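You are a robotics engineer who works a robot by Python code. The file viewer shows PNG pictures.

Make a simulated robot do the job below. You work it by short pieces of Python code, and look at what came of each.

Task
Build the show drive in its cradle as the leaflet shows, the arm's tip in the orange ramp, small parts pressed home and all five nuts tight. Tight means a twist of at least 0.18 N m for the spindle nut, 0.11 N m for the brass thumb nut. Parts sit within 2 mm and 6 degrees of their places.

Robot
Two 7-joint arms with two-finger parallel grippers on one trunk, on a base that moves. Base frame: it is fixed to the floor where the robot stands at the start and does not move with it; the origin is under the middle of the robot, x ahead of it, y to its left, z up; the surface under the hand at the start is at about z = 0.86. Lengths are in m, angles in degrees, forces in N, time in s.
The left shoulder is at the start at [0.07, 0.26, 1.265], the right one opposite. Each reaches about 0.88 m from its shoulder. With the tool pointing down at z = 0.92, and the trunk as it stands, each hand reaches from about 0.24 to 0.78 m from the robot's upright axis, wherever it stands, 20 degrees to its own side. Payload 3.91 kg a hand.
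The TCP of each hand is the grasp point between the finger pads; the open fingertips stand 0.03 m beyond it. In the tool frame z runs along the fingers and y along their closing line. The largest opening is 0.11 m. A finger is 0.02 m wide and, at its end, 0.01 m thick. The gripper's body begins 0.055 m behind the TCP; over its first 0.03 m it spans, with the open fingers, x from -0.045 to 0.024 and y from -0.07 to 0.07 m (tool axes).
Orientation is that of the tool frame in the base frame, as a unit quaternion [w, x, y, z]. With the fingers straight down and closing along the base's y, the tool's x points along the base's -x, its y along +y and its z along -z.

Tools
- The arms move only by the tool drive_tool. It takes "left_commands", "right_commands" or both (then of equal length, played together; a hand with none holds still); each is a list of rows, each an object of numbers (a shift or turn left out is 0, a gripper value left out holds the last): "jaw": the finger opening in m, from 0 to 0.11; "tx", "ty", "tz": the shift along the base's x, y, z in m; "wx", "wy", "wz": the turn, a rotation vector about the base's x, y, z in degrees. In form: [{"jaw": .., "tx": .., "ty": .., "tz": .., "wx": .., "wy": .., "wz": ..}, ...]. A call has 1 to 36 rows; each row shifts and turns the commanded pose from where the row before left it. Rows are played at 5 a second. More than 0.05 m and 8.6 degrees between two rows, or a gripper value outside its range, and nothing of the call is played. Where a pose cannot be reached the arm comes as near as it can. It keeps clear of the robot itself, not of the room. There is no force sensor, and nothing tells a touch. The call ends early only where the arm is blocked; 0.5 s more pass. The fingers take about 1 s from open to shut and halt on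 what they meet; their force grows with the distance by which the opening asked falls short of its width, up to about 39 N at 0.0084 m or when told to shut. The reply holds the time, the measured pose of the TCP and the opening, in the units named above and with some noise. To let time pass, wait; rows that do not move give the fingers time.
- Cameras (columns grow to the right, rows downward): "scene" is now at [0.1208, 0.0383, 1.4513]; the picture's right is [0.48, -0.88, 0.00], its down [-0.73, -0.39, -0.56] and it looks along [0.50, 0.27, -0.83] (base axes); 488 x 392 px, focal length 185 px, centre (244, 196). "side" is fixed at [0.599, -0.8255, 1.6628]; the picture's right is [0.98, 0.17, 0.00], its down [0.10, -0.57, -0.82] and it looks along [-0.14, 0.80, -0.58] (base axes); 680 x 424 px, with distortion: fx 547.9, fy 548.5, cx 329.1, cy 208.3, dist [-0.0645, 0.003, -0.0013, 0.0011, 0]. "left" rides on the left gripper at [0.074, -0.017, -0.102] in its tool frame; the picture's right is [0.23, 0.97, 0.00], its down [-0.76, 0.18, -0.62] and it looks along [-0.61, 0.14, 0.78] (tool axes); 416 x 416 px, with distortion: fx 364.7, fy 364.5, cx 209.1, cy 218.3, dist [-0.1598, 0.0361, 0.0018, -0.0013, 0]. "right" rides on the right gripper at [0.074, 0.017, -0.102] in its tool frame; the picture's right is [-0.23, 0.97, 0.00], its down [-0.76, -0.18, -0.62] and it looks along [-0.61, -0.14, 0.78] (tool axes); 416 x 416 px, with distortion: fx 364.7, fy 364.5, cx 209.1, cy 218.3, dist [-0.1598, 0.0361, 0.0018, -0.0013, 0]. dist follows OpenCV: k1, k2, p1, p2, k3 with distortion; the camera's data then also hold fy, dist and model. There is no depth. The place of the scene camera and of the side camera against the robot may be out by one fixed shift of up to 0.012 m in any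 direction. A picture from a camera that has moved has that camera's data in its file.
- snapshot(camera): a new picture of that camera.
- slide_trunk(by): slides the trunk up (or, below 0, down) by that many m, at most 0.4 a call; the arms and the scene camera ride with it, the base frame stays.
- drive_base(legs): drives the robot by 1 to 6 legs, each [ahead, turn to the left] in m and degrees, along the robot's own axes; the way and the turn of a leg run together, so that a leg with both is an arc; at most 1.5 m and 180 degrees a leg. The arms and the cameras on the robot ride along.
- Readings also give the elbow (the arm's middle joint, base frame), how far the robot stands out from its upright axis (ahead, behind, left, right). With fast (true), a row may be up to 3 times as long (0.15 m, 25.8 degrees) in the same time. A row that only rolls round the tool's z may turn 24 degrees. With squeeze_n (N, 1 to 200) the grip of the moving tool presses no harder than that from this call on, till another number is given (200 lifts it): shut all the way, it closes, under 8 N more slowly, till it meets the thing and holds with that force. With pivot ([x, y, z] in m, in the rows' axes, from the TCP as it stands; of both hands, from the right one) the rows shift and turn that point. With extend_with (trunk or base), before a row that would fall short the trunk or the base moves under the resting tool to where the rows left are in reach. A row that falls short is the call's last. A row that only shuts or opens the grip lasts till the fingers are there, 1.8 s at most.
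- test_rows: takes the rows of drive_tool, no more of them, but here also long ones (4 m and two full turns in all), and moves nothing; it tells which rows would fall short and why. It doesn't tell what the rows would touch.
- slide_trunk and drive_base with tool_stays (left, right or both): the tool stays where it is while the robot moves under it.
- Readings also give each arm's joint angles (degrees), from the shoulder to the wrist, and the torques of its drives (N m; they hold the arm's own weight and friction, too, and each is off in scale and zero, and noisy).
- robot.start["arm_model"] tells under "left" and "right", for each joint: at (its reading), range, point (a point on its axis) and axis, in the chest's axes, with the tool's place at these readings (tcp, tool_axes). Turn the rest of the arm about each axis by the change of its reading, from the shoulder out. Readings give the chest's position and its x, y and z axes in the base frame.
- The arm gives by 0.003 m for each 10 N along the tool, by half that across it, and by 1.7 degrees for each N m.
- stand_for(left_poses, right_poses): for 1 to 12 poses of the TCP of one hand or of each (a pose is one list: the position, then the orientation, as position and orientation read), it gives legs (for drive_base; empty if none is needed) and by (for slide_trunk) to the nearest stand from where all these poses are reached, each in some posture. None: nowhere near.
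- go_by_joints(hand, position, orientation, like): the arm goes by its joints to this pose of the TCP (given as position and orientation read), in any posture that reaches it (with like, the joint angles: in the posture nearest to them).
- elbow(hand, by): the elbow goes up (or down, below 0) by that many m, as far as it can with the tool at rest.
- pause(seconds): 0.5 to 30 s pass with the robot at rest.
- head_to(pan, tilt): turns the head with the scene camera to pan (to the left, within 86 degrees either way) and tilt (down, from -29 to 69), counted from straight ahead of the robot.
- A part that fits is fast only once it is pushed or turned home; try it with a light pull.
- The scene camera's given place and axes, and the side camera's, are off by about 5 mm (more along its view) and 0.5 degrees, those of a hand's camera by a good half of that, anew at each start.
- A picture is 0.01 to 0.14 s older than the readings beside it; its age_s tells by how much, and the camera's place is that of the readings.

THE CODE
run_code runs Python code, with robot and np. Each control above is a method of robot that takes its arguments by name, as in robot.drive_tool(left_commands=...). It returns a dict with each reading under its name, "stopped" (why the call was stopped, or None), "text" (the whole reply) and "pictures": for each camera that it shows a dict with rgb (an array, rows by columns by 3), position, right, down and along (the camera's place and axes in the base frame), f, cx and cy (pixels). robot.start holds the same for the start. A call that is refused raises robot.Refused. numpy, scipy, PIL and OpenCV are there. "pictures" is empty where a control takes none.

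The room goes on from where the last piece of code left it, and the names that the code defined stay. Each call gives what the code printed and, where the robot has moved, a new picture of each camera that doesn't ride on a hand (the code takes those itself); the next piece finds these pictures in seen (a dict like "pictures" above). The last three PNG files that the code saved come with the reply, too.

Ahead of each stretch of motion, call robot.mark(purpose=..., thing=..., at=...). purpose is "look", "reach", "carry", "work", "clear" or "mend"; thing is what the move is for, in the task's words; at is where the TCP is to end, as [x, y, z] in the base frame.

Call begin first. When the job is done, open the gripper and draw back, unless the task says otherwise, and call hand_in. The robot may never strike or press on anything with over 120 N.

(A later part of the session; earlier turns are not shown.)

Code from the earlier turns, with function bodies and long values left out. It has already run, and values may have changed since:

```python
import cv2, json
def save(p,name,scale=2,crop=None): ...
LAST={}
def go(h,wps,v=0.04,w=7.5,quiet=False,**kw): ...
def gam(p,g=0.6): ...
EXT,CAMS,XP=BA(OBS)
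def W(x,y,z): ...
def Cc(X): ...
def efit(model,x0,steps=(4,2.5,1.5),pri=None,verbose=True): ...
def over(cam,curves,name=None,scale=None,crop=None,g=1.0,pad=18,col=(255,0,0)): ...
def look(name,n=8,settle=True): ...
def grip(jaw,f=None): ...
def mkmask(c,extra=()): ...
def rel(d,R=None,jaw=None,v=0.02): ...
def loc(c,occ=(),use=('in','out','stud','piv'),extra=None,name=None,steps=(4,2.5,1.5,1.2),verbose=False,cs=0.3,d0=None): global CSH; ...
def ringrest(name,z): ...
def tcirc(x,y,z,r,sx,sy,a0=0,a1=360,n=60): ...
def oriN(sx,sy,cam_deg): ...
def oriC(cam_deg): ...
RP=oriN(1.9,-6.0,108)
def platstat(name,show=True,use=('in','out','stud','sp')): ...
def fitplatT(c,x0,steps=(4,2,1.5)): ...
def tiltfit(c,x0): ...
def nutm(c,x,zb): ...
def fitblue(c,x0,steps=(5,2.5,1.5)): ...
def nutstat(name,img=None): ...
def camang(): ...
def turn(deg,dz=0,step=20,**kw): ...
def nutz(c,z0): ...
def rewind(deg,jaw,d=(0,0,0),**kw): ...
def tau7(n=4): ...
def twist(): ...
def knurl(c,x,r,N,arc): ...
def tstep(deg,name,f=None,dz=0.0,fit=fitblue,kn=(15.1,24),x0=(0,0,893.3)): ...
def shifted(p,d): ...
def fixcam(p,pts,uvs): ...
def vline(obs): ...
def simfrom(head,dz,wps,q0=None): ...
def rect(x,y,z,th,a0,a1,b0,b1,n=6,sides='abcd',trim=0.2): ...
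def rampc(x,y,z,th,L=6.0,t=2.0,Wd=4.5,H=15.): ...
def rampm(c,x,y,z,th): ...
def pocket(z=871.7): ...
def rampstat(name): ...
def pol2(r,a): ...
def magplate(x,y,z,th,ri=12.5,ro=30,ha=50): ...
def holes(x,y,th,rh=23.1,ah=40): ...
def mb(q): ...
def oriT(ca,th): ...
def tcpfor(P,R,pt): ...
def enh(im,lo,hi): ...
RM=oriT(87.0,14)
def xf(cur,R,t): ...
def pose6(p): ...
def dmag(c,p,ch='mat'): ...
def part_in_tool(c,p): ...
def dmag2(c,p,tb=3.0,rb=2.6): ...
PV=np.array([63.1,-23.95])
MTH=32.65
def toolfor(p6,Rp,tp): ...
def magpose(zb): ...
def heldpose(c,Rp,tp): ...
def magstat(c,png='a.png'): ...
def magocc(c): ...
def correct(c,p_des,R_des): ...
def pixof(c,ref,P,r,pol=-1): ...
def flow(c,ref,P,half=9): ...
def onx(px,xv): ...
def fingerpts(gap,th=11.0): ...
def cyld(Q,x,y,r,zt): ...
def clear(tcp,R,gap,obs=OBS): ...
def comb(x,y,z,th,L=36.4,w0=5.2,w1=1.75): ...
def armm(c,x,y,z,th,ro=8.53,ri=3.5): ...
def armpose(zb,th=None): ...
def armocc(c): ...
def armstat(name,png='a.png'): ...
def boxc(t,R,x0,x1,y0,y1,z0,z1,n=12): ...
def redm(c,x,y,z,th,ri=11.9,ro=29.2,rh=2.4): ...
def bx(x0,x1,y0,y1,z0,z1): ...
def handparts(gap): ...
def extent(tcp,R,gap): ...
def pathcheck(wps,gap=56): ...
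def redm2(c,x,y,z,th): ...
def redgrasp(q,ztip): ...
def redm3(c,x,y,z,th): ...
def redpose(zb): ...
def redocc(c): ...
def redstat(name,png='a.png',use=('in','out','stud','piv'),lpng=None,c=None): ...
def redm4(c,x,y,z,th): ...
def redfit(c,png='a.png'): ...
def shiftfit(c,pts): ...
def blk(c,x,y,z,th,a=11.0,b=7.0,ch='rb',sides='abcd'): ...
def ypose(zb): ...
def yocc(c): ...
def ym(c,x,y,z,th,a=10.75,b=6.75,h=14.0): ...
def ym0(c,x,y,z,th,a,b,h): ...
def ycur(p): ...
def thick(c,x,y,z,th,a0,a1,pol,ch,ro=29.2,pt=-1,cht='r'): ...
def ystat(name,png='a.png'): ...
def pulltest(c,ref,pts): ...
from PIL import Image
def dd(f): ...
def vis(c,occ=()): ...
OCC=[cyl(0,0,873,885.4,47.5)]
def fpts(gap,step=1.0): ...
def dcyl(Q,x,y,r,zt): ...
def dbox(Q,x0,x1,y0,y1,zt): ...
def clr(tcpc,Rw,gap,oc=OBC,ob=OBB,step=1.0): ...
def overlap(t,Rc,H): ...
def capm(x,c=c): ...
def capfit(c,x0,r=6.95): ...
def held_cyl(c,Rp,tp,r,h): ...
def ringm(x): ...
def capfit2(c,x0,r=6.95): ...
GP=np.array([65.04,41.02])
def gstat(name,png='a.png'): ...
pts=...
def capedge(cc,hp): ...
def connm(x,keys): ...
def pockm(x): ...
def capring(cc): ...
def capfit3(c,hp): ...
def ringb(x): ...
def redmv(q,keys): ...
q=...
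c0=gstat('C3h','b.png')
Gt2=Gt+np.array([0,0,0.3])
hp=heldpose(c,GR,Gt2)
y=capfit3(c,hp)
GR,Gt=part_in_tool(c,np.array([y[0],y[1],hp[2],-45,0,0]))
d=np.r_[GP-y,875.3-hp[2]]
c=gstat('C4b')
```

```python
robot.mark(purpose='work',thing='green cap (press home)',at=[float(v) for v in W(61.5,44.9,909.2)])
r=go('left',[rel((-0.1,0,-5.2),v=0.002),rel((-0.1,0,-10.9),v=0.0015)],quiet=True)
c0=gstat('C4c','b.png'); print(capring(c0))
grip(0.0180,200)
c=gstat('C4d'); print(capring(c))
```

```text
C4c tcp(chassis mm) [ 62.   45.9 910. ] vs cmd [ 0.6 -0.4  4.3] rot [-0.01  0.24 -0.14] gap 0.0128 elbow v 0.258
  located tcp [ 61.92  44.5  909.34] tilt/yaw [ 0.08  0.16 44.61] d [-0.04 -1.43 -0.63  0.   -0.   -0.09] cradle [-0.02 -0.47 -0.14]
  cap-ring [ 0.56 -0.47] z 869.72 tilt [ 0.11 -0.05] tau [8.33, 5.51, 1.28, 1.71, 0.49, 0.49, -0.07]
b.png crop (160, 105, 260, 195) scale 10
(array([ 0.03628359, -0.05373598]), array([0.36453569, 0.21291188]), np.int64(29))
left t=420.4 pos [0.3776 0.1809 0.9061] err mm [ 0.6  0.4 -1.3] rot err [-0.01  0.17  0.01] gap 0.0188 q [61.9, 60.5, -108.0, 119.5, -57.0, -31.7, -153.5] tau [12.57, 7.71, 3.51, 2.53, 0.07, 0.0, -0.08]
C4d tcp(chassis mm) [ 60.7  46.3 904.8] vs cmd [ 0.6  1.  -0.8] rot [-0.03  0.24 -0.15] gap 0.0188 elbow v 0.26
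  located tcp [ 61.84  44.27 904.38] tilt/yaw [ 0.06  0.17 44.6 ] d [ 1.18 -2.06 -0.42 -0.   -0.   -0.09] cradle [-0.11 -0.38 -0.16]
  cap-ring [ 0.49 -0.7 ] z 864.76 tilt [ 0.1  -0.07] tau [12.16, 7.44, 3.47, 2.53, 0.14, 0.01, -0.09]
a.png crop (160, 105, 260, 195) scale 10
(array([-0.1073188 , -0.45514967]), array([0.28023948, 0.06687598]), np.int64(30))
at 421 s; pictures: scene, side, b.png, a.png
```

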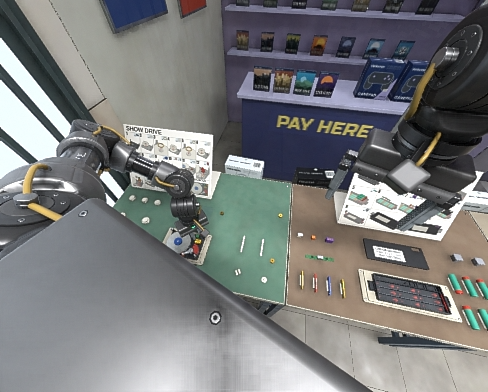

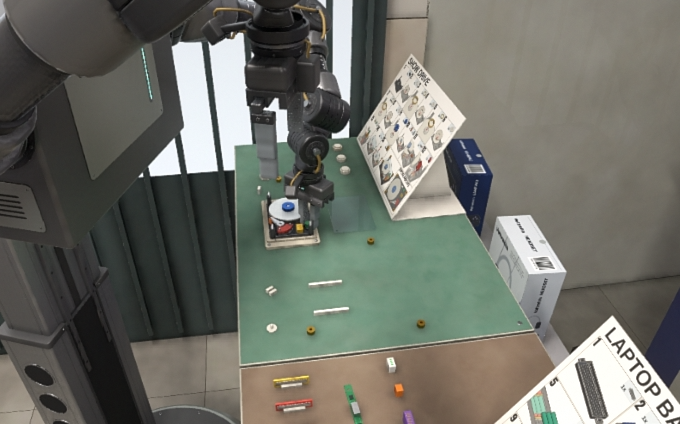

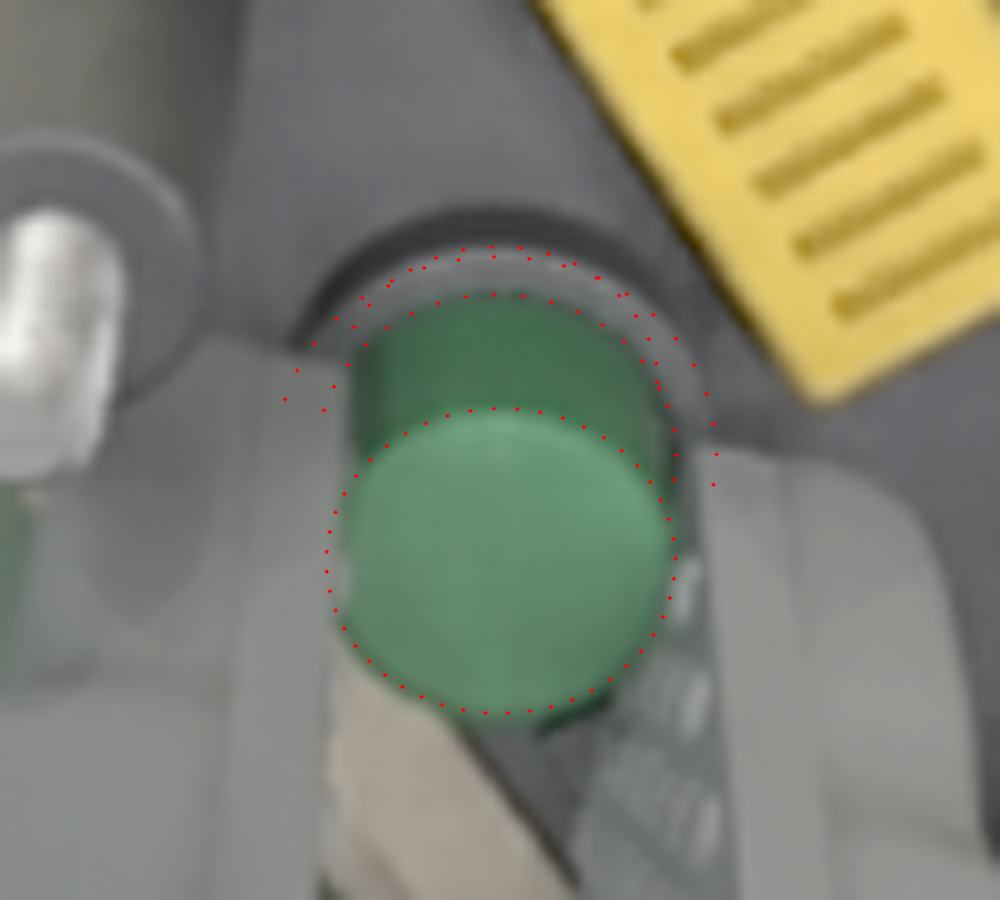

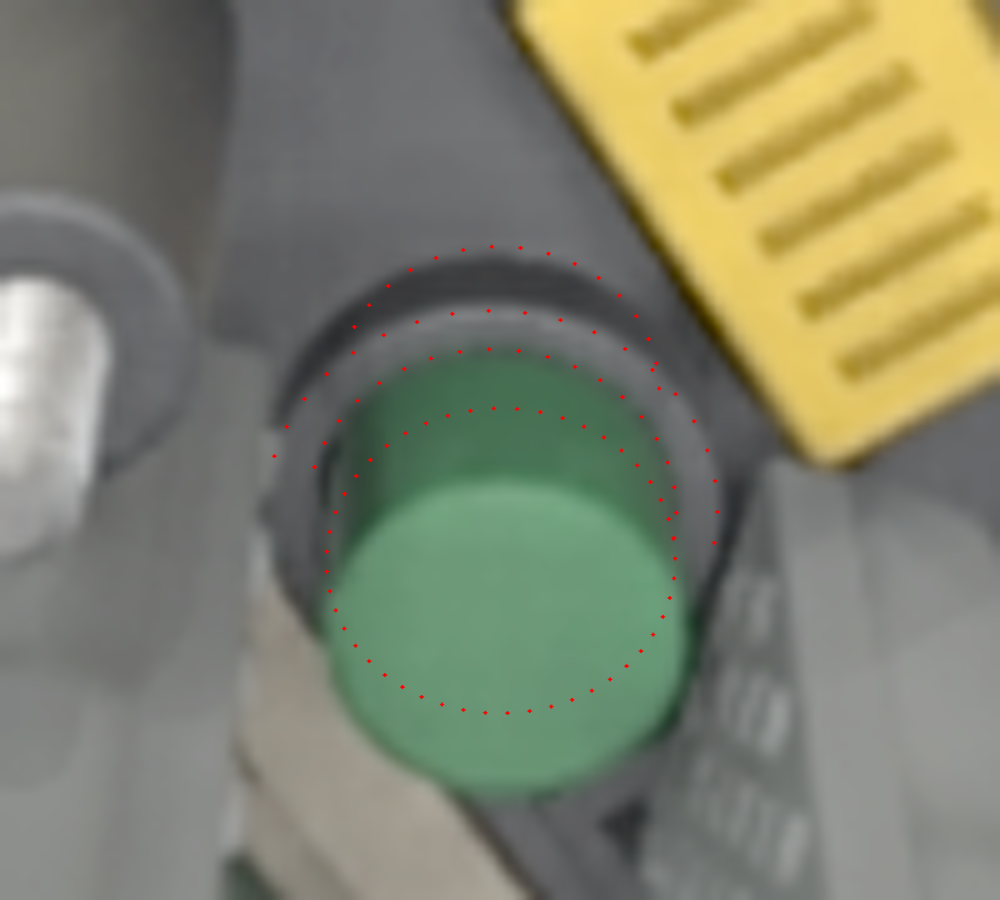

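```python
def pair(ks,name,crop,scale=3):
    ims=[]
    for k in ks:
        im=CAMS[k]['rgb'][crop[1]:crop[3],crop[0]:crop[2]]
        ims.append(cv2.resize(gam(im,0.7) if False else im,None,fx=scale,fy=scale,interpolation=cv2.INTER_CUBIC))
    Image.fromarray(np.hstack(ims)).save(name)
pair(['Y2h','Y2j'],'a.png',(100,30,320,260),3)
pair(['R2e','R2f'],'b.png',(100,30,320,260),3)
ptsY=[('conn near corner',np.array([75,27,883.1])),('pocket wall',np.array([75,29.5,873.5])),('ring',np.array([65,49,874.1])),('stud',np.array([89,44,908.8])),('post base',np.array([89,49,870])),('cradle screw',np.array([109.7,53.8,866.9])),('filter pocket',np.array([50,48,871.5]))]
for k in ['Y2i','Y2j']:
    print(k); 
    try: pulltest(CAMS[k],CAMS['Y2h'],ptsY)
    except Exception as e: print(e)
print('first'); pulltest(CAMS['Y2e'],CAMS['Y2d'],ptsY)
```

```text
Y2i
conn near corner [0. 0.] 0.99 per mm slide [-0.04 -1.2 ]
pocket wall [0. 0.] 0.97 per mm slide [-0.05 -1.06]
ring [0. 0.] 0.99 per mm slide [ 0.03 -0.85]
stud [-0.25 -0.25] 0.99 per mm slide [-0.43 -1.5 ]
post base [0. 0.] 0.98 per mm slide [-0.3  -0.87]
cradle screw [-0.5  0. ] 0.99 per mm slide [-0.55 -0.85]
filter pocket [-0.25  0.  ] 0.97 per mm slide [ 0.25 -0.8 ]
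Y2j
conn near corner [0. 0.] 0.98 per mm slide [-0.04 -1.2 ]
pocket wall [ 0.25 -0.25] 0.94 per mm slide [-0.05 -1.06]
ring [0.25 0.  ] 0.95 per mm slide [ 0.03 -0.85]
stud [-1.25 -0.25] 0.96 per mm slide [-0.43 -1.5 ]
post base [ 0.5  -0.25] 0.97 per mm slide [-0.3  -0.87]
cradle screw [-1.25 -0.75] 0.99 per mm slide [-0.55 -0.85]
filter pocket [0. 0.] 0.95 per mm slide [ 0.25 -0.8 ]
first
conn near corner [0. 0.] 0.98 per mm slide [-0.03 -1.21]
pocket wall [ 1.75 -3.  ] 0.83 per mm slide [-0.04 -1.07]
ring [ 2.75 -2.  ] 0.9 per mm slide [ 0.04 -0.85]
stud [-1.   -2.75] 0.8 per mm slide [-0.42 -1.51]
post base [ 2.   -1.75] 0.97 per mm slide [-0.29 -0.87]
cradle screw [ 0.5  -1.75] 0.99 per mm slide [-0.56 -0.85]
filter pocket [ 2.75 -1.75] 0.8 per mm slide [ 0.27 -0.8 ]
at 421 s; pictures: a.png, b.png
```

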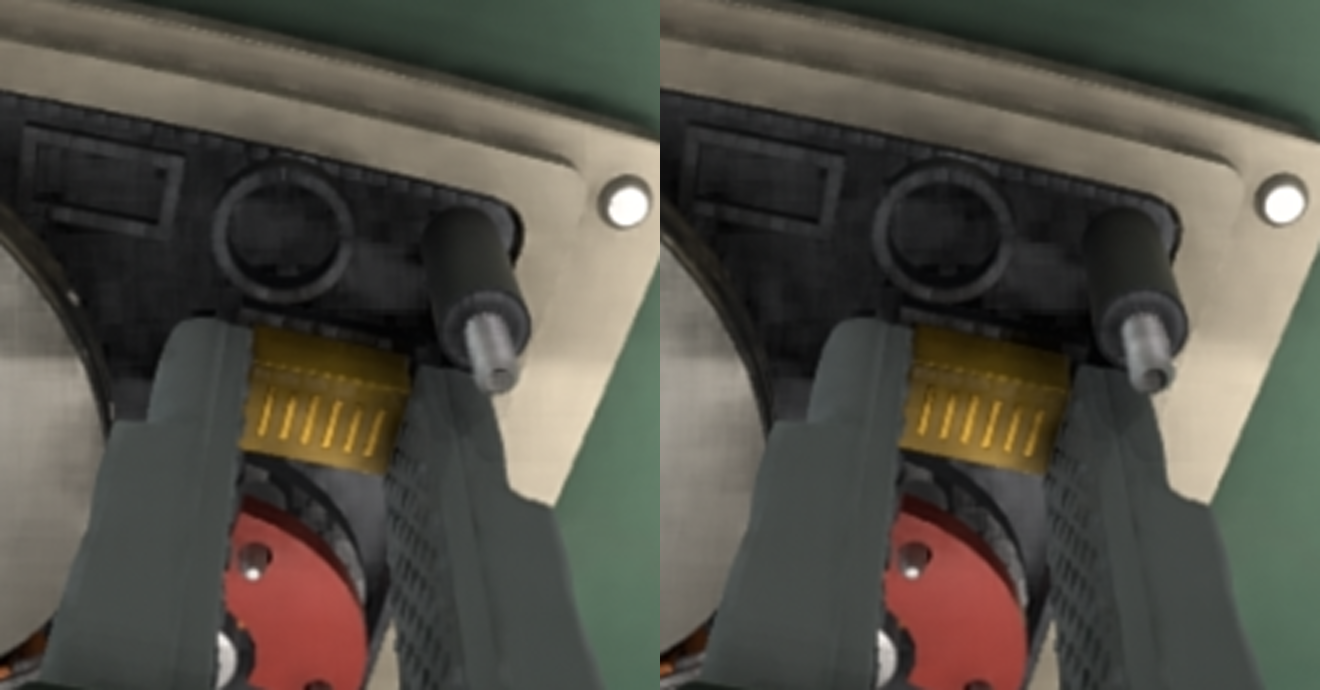

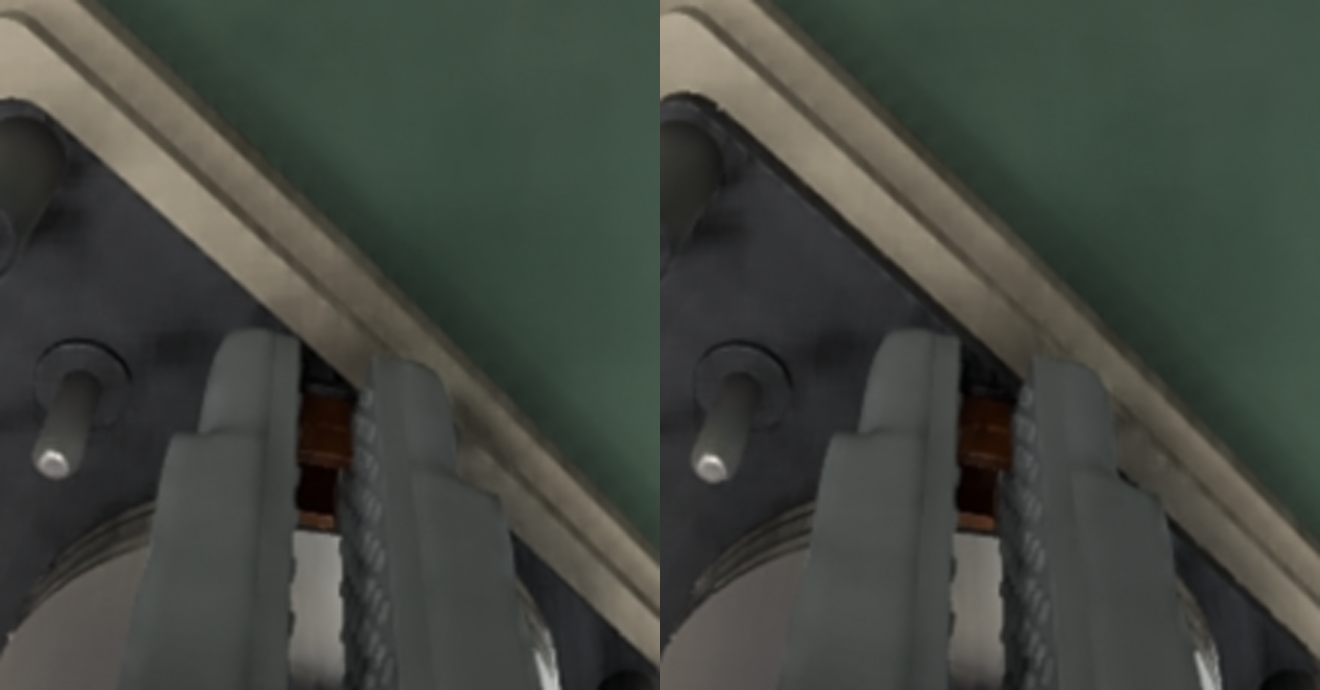

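```python
r=go('left',[rel((-0.2,0.45,5.8),v=0.004)],quiet=True)
grip(0.0,200)
c0=gstat('C4e','b.png'); print(capring(c0))
r=go('left',[rel((0,0,-15.5),v=0.0025)],quiet=True); print(r['stopped'])
c=gstat('C4f'); print(capring(c))
```

```text
left t=422.3 pos [0.3784 0.1809 0.9123] err mm [ 1.   0.1 -0.9] rot err [-0.01  0.17  0.01] gap 0.0122 q [62.6, 61.0, -107.8, 120.3, -58.0, -31.3, -152.8] tau [12.44, 6.71, 3.51, 2.47, 0.06, -0.01, -0.04]
C4e tcp(chassis mm) [ 60.7  47.3 910.3] vs cmd [ 1.1  0.9 -1.1] rot [-0.04  0.23 -0.09] gap 0.0122 elbow v 0.261
  located tcp [ 61.05  45.32 910.55] tilt/yaw [ 0.04  0.18 44.69] d [ 0.35 -1.94  0.21 -0.01  0.   -0.06] cradle [-0.05 -0.33 -0.11]
  cap-ring [-0.28  0.35] z 870.93 tilt [ 0.11 -0.09] tau [12.42, 6.73, 3.54, 2.46, 0.11, -0.01, -0.06]
b.png crop (160, 105, 260, 195) scale 10
(array([-0.16694672, -0.20360898]), array([0.26777048, 0.1438237 ]), np.int64(28))
None
C4f tcp(chassis mm) [ 61.2  46.2 906.1] vs cmd [ 0.2  0.1 10.2] rot [-0.05  0.17 -0.16] gap 0.0122 elbow v 0.26
  located tcp [ 61.71  45.3  905.72] tilt/yaw [-0.    0.13 44.57] d [ 0.48 -0.88 -0.42  0.   -0.01 -0.1 ] cradle [-0.04 -0.29 -0.09]
  cap-ring [0.38 0.37] z 866.10 tilt [ 0.17 -0.11] tau [5.46, 3.81, 0.24, -0.57, 1.13, -0.01, -0.08]
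a.png crop (160, 105, 260, 195) scale 10
(array([-0.0127015 ,  0.40364033]), array([0.27065349, 0.15593338]), np.int64(30))
at 425 s; pictures: scene, side, b.png, a.png
```

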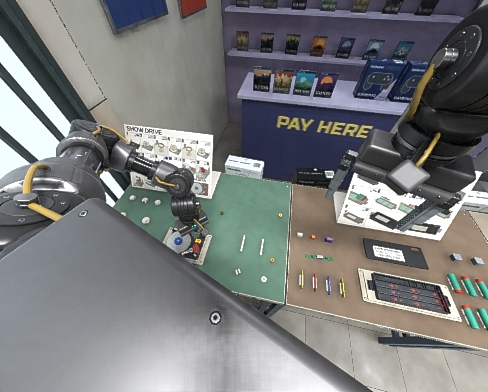

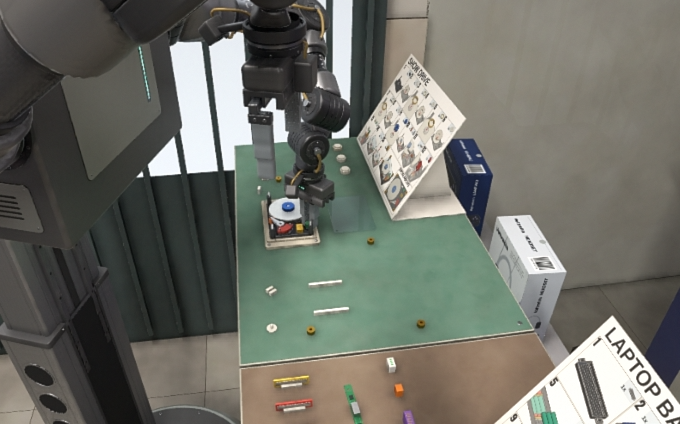

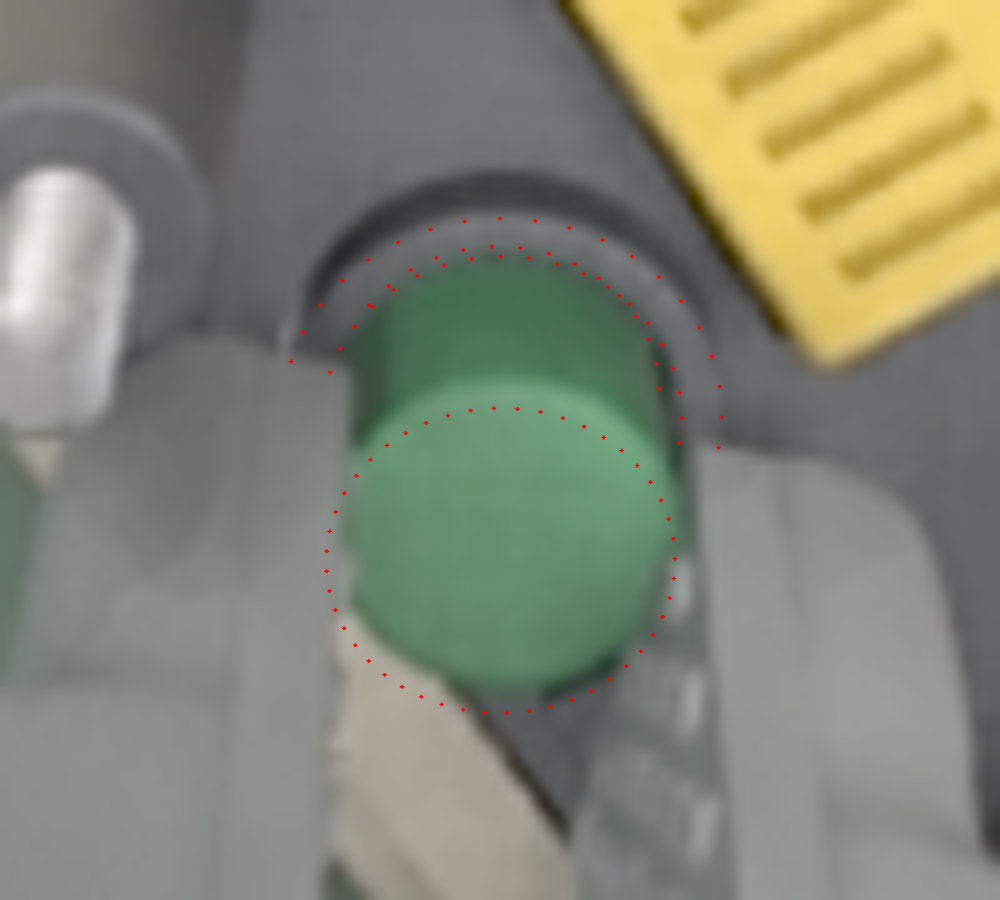

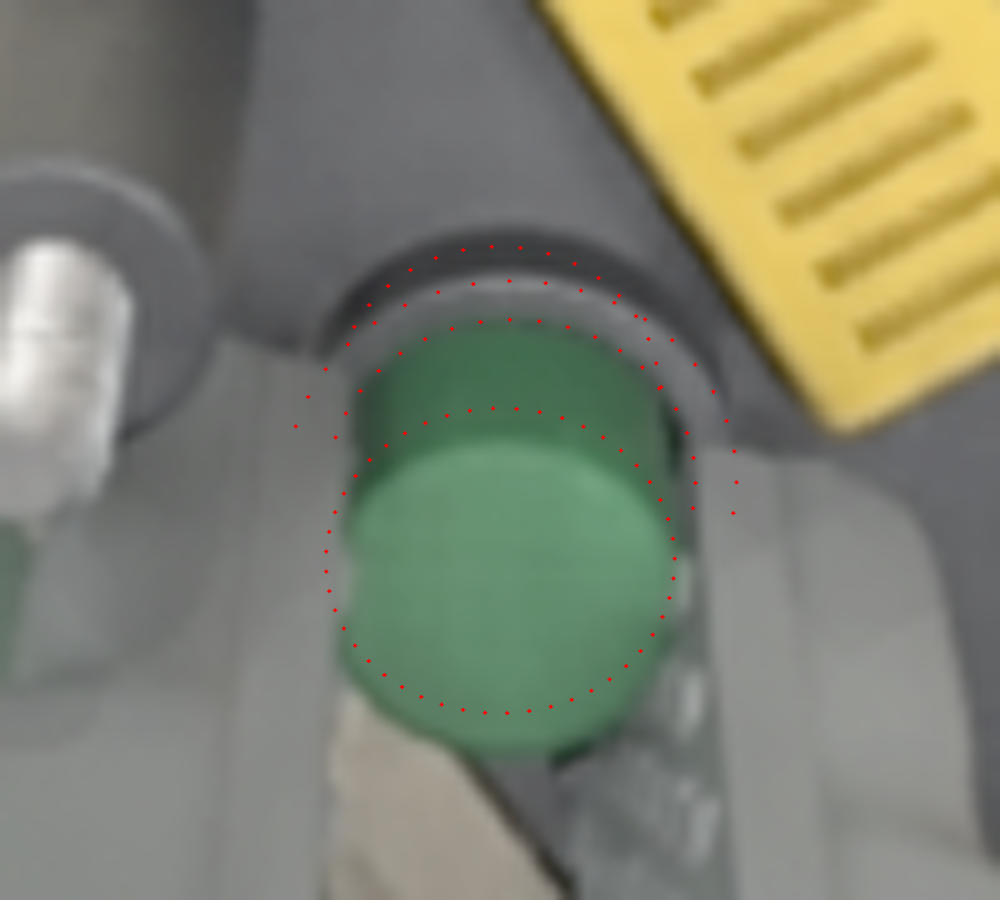

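```python
r=go('left',[rel((0,-0.2,10.0),v=0.003)],quiet=True)
c0=gstat('C4g','b.png'); print(capring(c0))
grip(0.0180,200)
c=gstat('C4h'); print(capring(c)); print('before',capring(CAMS['C4d']))
```

```text
C4g tcp(chassis mm) [ 60.6  46.7 906.9] vs cmd [0.7 0.9 1. ] rot [-0.07  0.24 -0.07] gap 0.0122 elbow v 0.258
  located tcp [ 61.04  45.6  905.84] tilt/yaw [ 0.03  0.19 44.66] d [ 0.47 -1.12 -1.07  0.   -0.   -0.11] cradle [-0.06 -0.36 -0.04]
  cap-ring [-0.29  0.63] z 866.22 tilt [ 0.1  -0.11] tau [11.64, 6.91, 3.21, 1.79, 0.15, -0.14, -0.08]
b.png crop (160, 105, 260, 195) scale 10
(array([-0.73221289,  0.128891  ]), array([0.25716121, 0.16225848]), np.int64(30))
left t=428.4 pos [0.3774 0.1819 0.9068] err mm [ 0.2  1.2 -0.9] rot err [-0.04  0.43 -0.09] gap 0.0191 q [61.8, 60.6, -107.6, 119.2, -57.4, -31.3, -153.6] tau [12.91, 7.0, 3.64, 2.18, 0.05, -0.09, -0.06]
C4h tcp(chassis mm) [ 60.1  46.7 905.1] vs cmd [ 0.5  1.4 -0.9] rot [-0.01  0.41 -0.14] gap 0.0192 elbow v 0.257
  located tcp [ 60.65  45.9  904.83] tilt/yaw [ 0.19  0.28 44.6 ] d [ 0.53 -0.78 -0.25  0.   -0.   -0.1 ] cradle [-0.1  -0.51 -0.07]
  cap-ring [-0.75  0.82] z 865.21 tilt [-0.05 -0.  ] tau [12.45, 6.79, 3.47, 2.52, 0.11, -0.02, -0.06]
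a.png crop (160, 105, 260, 195) scale 10
(array([-0.82855272, -0.02101425]), array([0.29022068, 0.25931871]), np.int64(30))
before (array([-0.1073188 , -0.45514967]), array([0.28023948, 0.06687598]), np.int64(30))
at 429 s; pictures: scene, side, b.png, a.png
```

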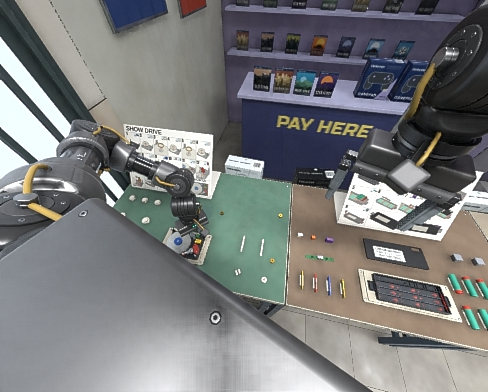

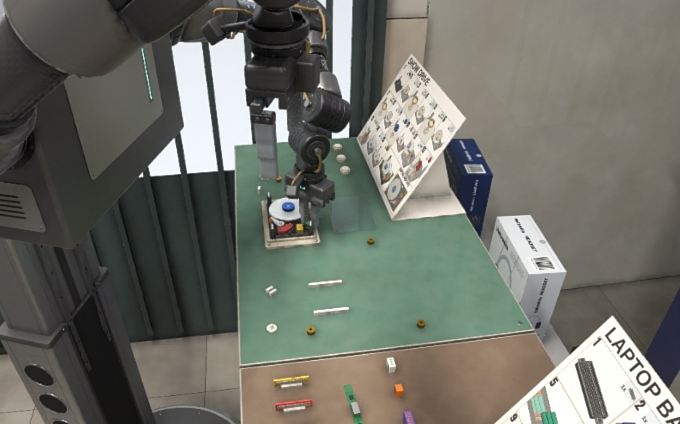

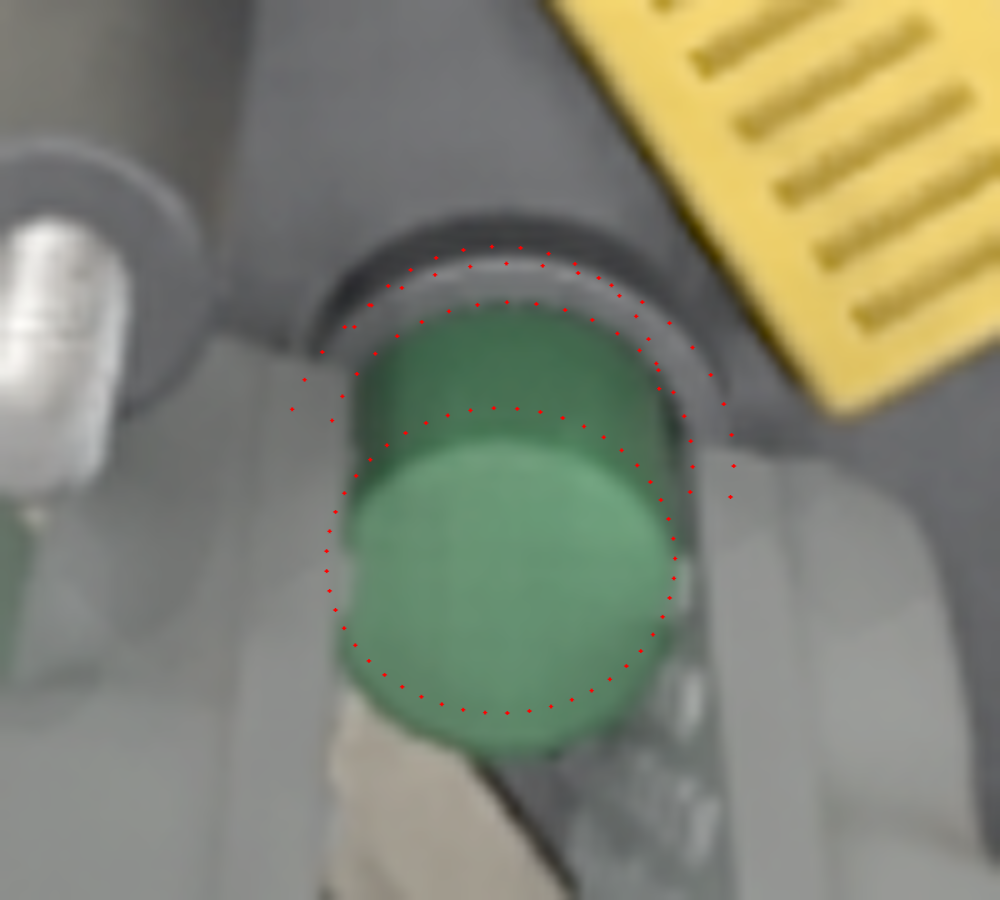

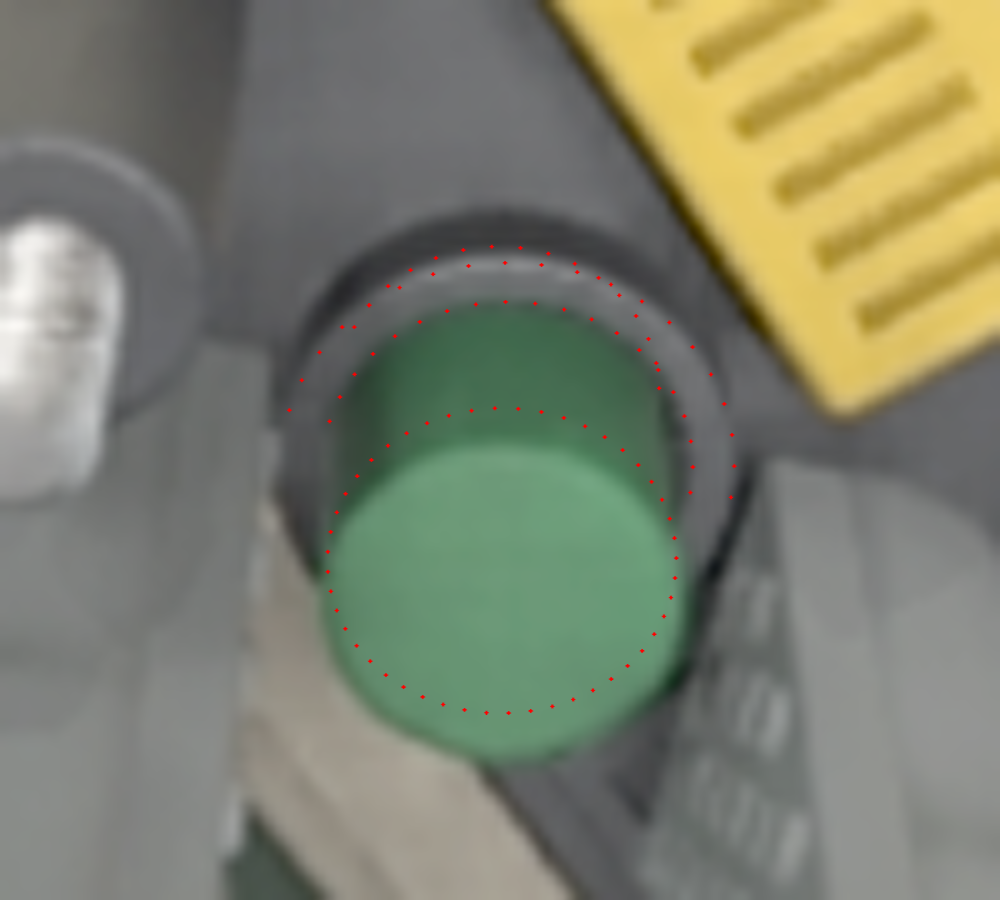

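```python
robot.mark(purpose='work',thing='green cap (press home)',at=[float(v) for v in W(63.4,42.6,915.5)])
r=go('left',[rel((0,0,13.5),v=0.007),rel((2.6,-3.0,13.7),jaw=0.0,v=0.007)],quiet=True)
grip(0.0,200)
c=look('C5a'); c=loc(c,OCC,cs=0.5); CAMS['C5a']=c
z0=Cc(c['tcp'][0])[0][2]; assert 916.5<z0<921
r=go('left',[rel((0,0,915.5-z0-16.0),v=0.002)],quiet=True); print(r['stopped'])
c=look('C5b'); c=loc(c,OCC,cs=0.5); CAMS['C5b']=c; print(LAST['left_joint torques'])
save(c,'a.png',10,crop=(160,95,260,185))
```

```text
left t=430.5 pos [0.3763 0.1782 0.9193] err mm [ 1.2  0.9 -2.1] rot err [-0.04  0.43 -0.09] gap 0.0 q [65.0, 60.7, -109.5, 122.1, -59.1, -31.1, -150.3] tau [12.89, 6.49, 3.22, 2.36, 0.11, -0.05, -0.09]
C5a tcp(chassis mm) [ 62.7  43.7 918.1] vs cmd [ 0.6  1.4 -1.5] rot [ 0.03  0.4  -0.11] gap 0.0 elbow v 0.259
  located tcp [ 63.35  42.55 917.87] tilt/yaw [ 0.2   0.18 44.7 ] d [ 0.66 -1.17 -0.26  0.03 -0.06 -0.03] cradle [-0.37 -0.5  -0.05]
None
C5b tcp(chassis mm) [ 64.4  43.6 916. ] vs cmd [ 1.  -0.3 14.7] rot [ 0.07  0.04 -0.2 ] gap 0.0 elbow v 0.257
  located tcp [ 64.46  41.95 915.43] tilt/yaw [-0.04 -0.08 44.7 ] d [ 0.02 -1.6  -0.57 -0.   -0.05  0.06] cradle [-0.42 -0.5  -0.1 ]
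[2.66, 2.97, -1.74, -1.47, 0.98, 0.31, -0.05]
at 434 s; pictures: scene, side, a.png
```

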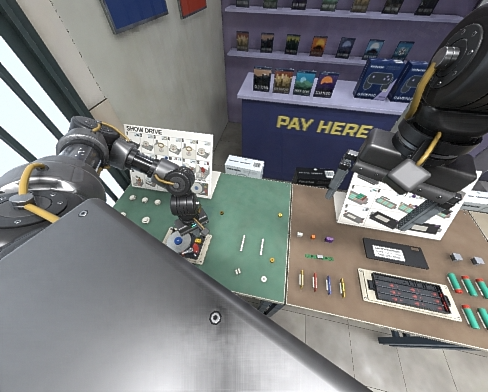

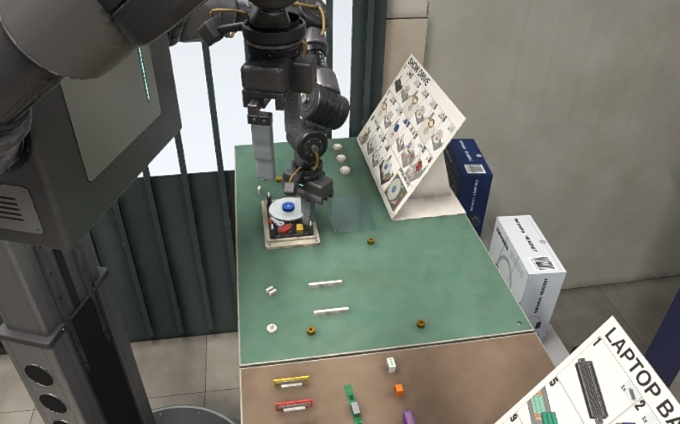

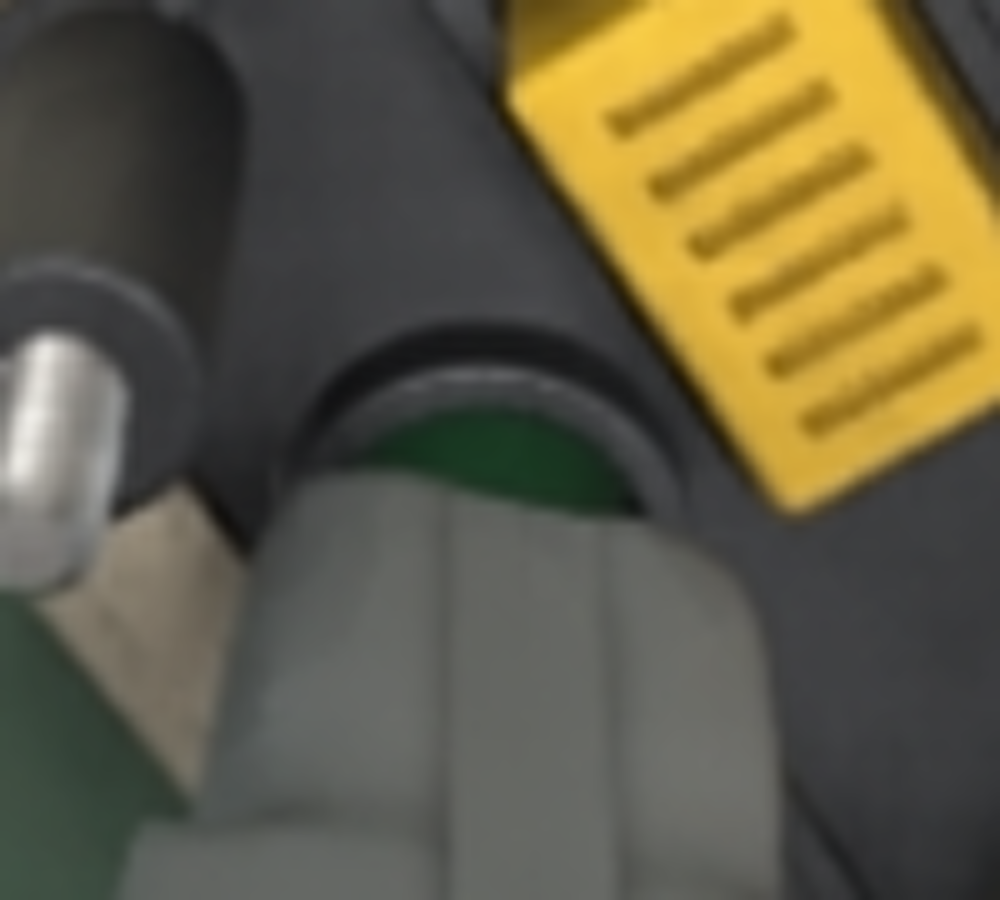

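```python
robot.mark(purpose='work',thing='green cap (check that it is fast)',at=[float(v) for v in W(61.4,44.6,909.8)])
r=go('left',[rel((0,0,16.5),v=0.004),rel((0,0,19.5),v=0.004)],quiet=True)
r=go('left',[rel((-1.9,2.6,0),jaw=0.0185,v=0.005)],quiet=True)
grip(0.0185,200)
r=go('left',[rel((0,0,-8.8),v=0.0045)],quiet=True)
c0=gstat('C5c','b.png'); print(capring(c0))
```

```text
left t=436.3 pos [0.3781 0.1807 0.9224] err mm [ 1.1  0.8 -0.2] rot err [-0.13  0.37  0.01] gap 0.018 q [65.1, 61.2, -108.9, 122.1, -59.6, -30.6, -150.6] tau [11.94, 6.02, 3.69, 2.54, 0.15, -0.06, -0.08]
C5c tcp(chassis mm) [ 61.2  46.  912.2] vs cmd [0.4 0.9 0.3] rot [ 0.    0.43 -0.12] gap 0.018 elbow v 0.257
  located tcp [ 61.86  44.68 911.32] tilt/yaw [ 0.26  0.25 44.64] d [ 0.65 -1.35 -0.92  0.05  0.   -0.08] cradle [-0.35 -0.52 -0.14]
  cap-ring [ 0.41 -0.4 ] z 871.70 tilt [-0.05  0.07] tau [12.24, 7.29, 3.53, 2.56, 0.11, -0.03, -0.07]
b.png crop (160, 105, 260, 195) scale 10
(array([-1.15241806, -0.55361955]), array([0.36314627, 0.14318781]), np.int64(30))
at 438 s; pictures: scene, side, b.png
```

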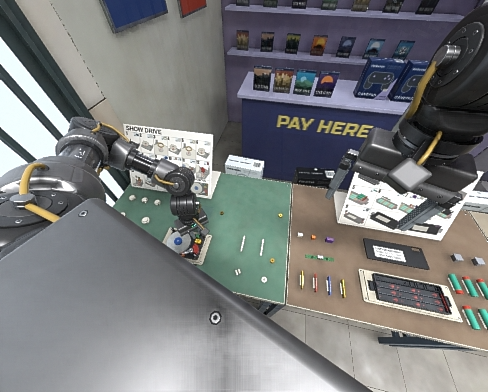

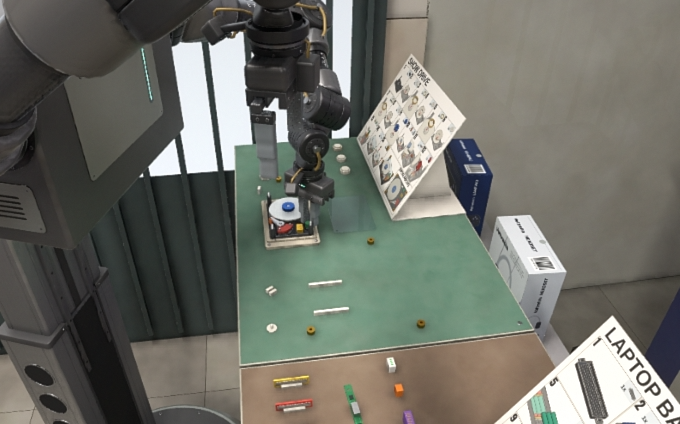

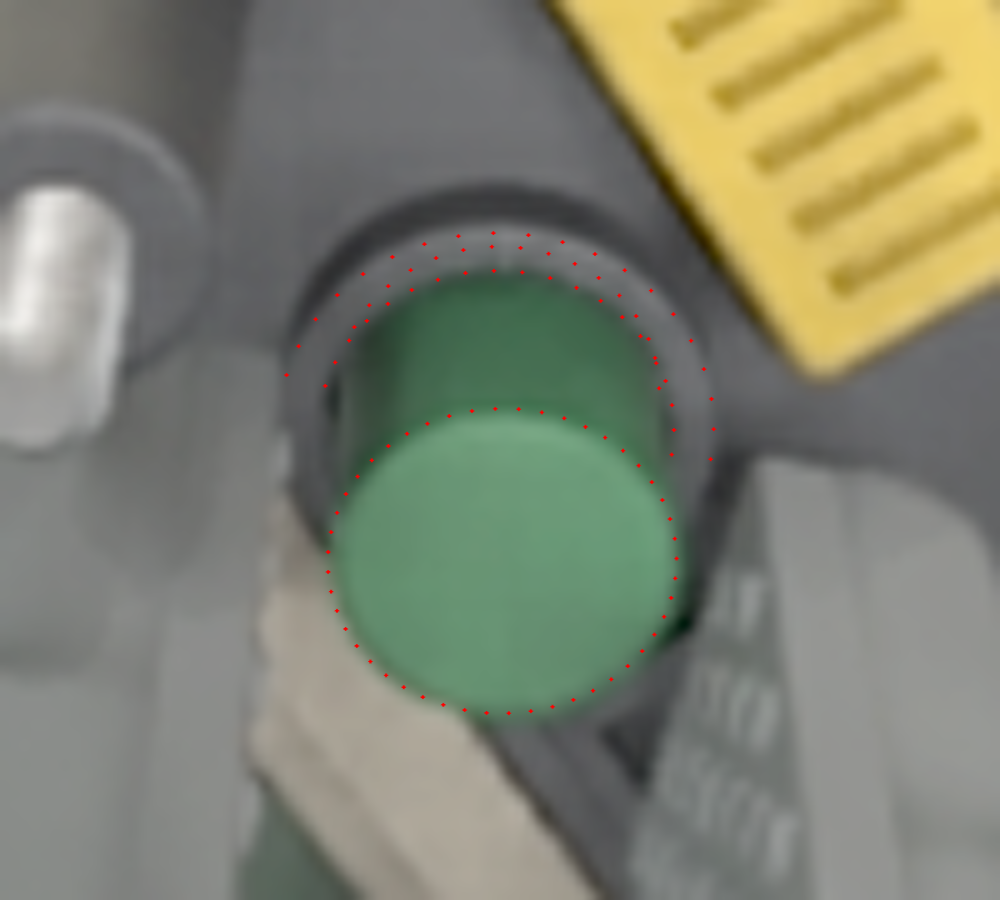

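```python
grip(0.0,1)
ref=gstat('C5d','b.png'); print(capring(ref))
r=go('left',[rel((0,0,2.2),v=0.001)],quiet=True)
c=gstat('C5e'); pulltest(c,ref,pts)
```

```text
left t=439.2 pos [0.3775 0.1807 0.9131] err mm [ 0.5  0.8 -0.7] rot err [-0.1   0.52  0.01] gap 0.0132 q [63.7, 60.8, -108.9, 120.6, -58.0, -30.9, -152.1] tau [12.84, 6.98, 3.76, 2.31, 0.09, -0.03, -0.06]
C5d tcp(chassis mm) [ 61.1  46.2 911.3] vs cmd [ 0.5  1.  -0.7] rot [-0.06  0.51 -0.1 ] gap 0.0129 elbow v 0.259
  located tcp [ 61.55  45.19 910.99] tilt/yaw [ 0.23  0.38 44.64] d [ 0.42 -0.96 -0.3  -0.   -0.   -0.09] cradle [-0.27 -0.51 -0.15]
  cap-ring [0.16 0.05] z 871.39 tilt [-0.15 -0.01] tau [11.88, 6.46, 3.25, 2.57, 0.1, -0.06, -0.02]
b.png crop (160, 105, 260, 195) scale 10
(array([-0.71324548, -0.03899212]), array([0.39599193, 0.20154984]), np.int64(29))
C5e tcp(chassis mm) [ 61.5  46.8 912.5] vs cmd [ 1.2  0.8 -1.7] rot [-0.05  0.48 -0.05] gap 0.0134 elbow v 0.26
  located tcp [ 61.9   45.07 912.66] tilt/yaw [ 0.22  0.35 44.68] d [ 0.38 -1.72  0.14  0.   -0.   -0.11] cradle [-0.31 -0.52 -0.09]
  cap-ring [ 0.51 -0.06] z 873.05 tilt [-0.13 -0.01] tau [12.54, 6.92, 3.47, 2.43, 0.13, 0.0, -0.06]
a.png crop (160, 105, 260, 195) scale 10
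capedge [0. 0.] 1.0 per mm slide [-0.05 -1.15]
ring [ 0.25 -0.75] 0.99 per mm slide [-0.06 -1.  ]
conn [-0.25 -1.  ] 0.99 per mm slide [-0.21 -1.13]
conn2 [-0.25 -0.25] 1.0 per mm slide [-0.26 -0.81]
stud [ 1.   -1.25] 0.98 per mm slide [ 0.29 -1.41]
piv [-1.75 -0.25] 0.99 per mm slide [-1.02 -0.89]
nut [-1.25 -2.  ] 0.99 per mm slide [-0.72 -1.43]
cradlescrew [ 1.   -0.25] 0.98 per mm slide [ 0.45 -0.7 ]
at 441 s; pictures: scene, side, b.png, a.png
```

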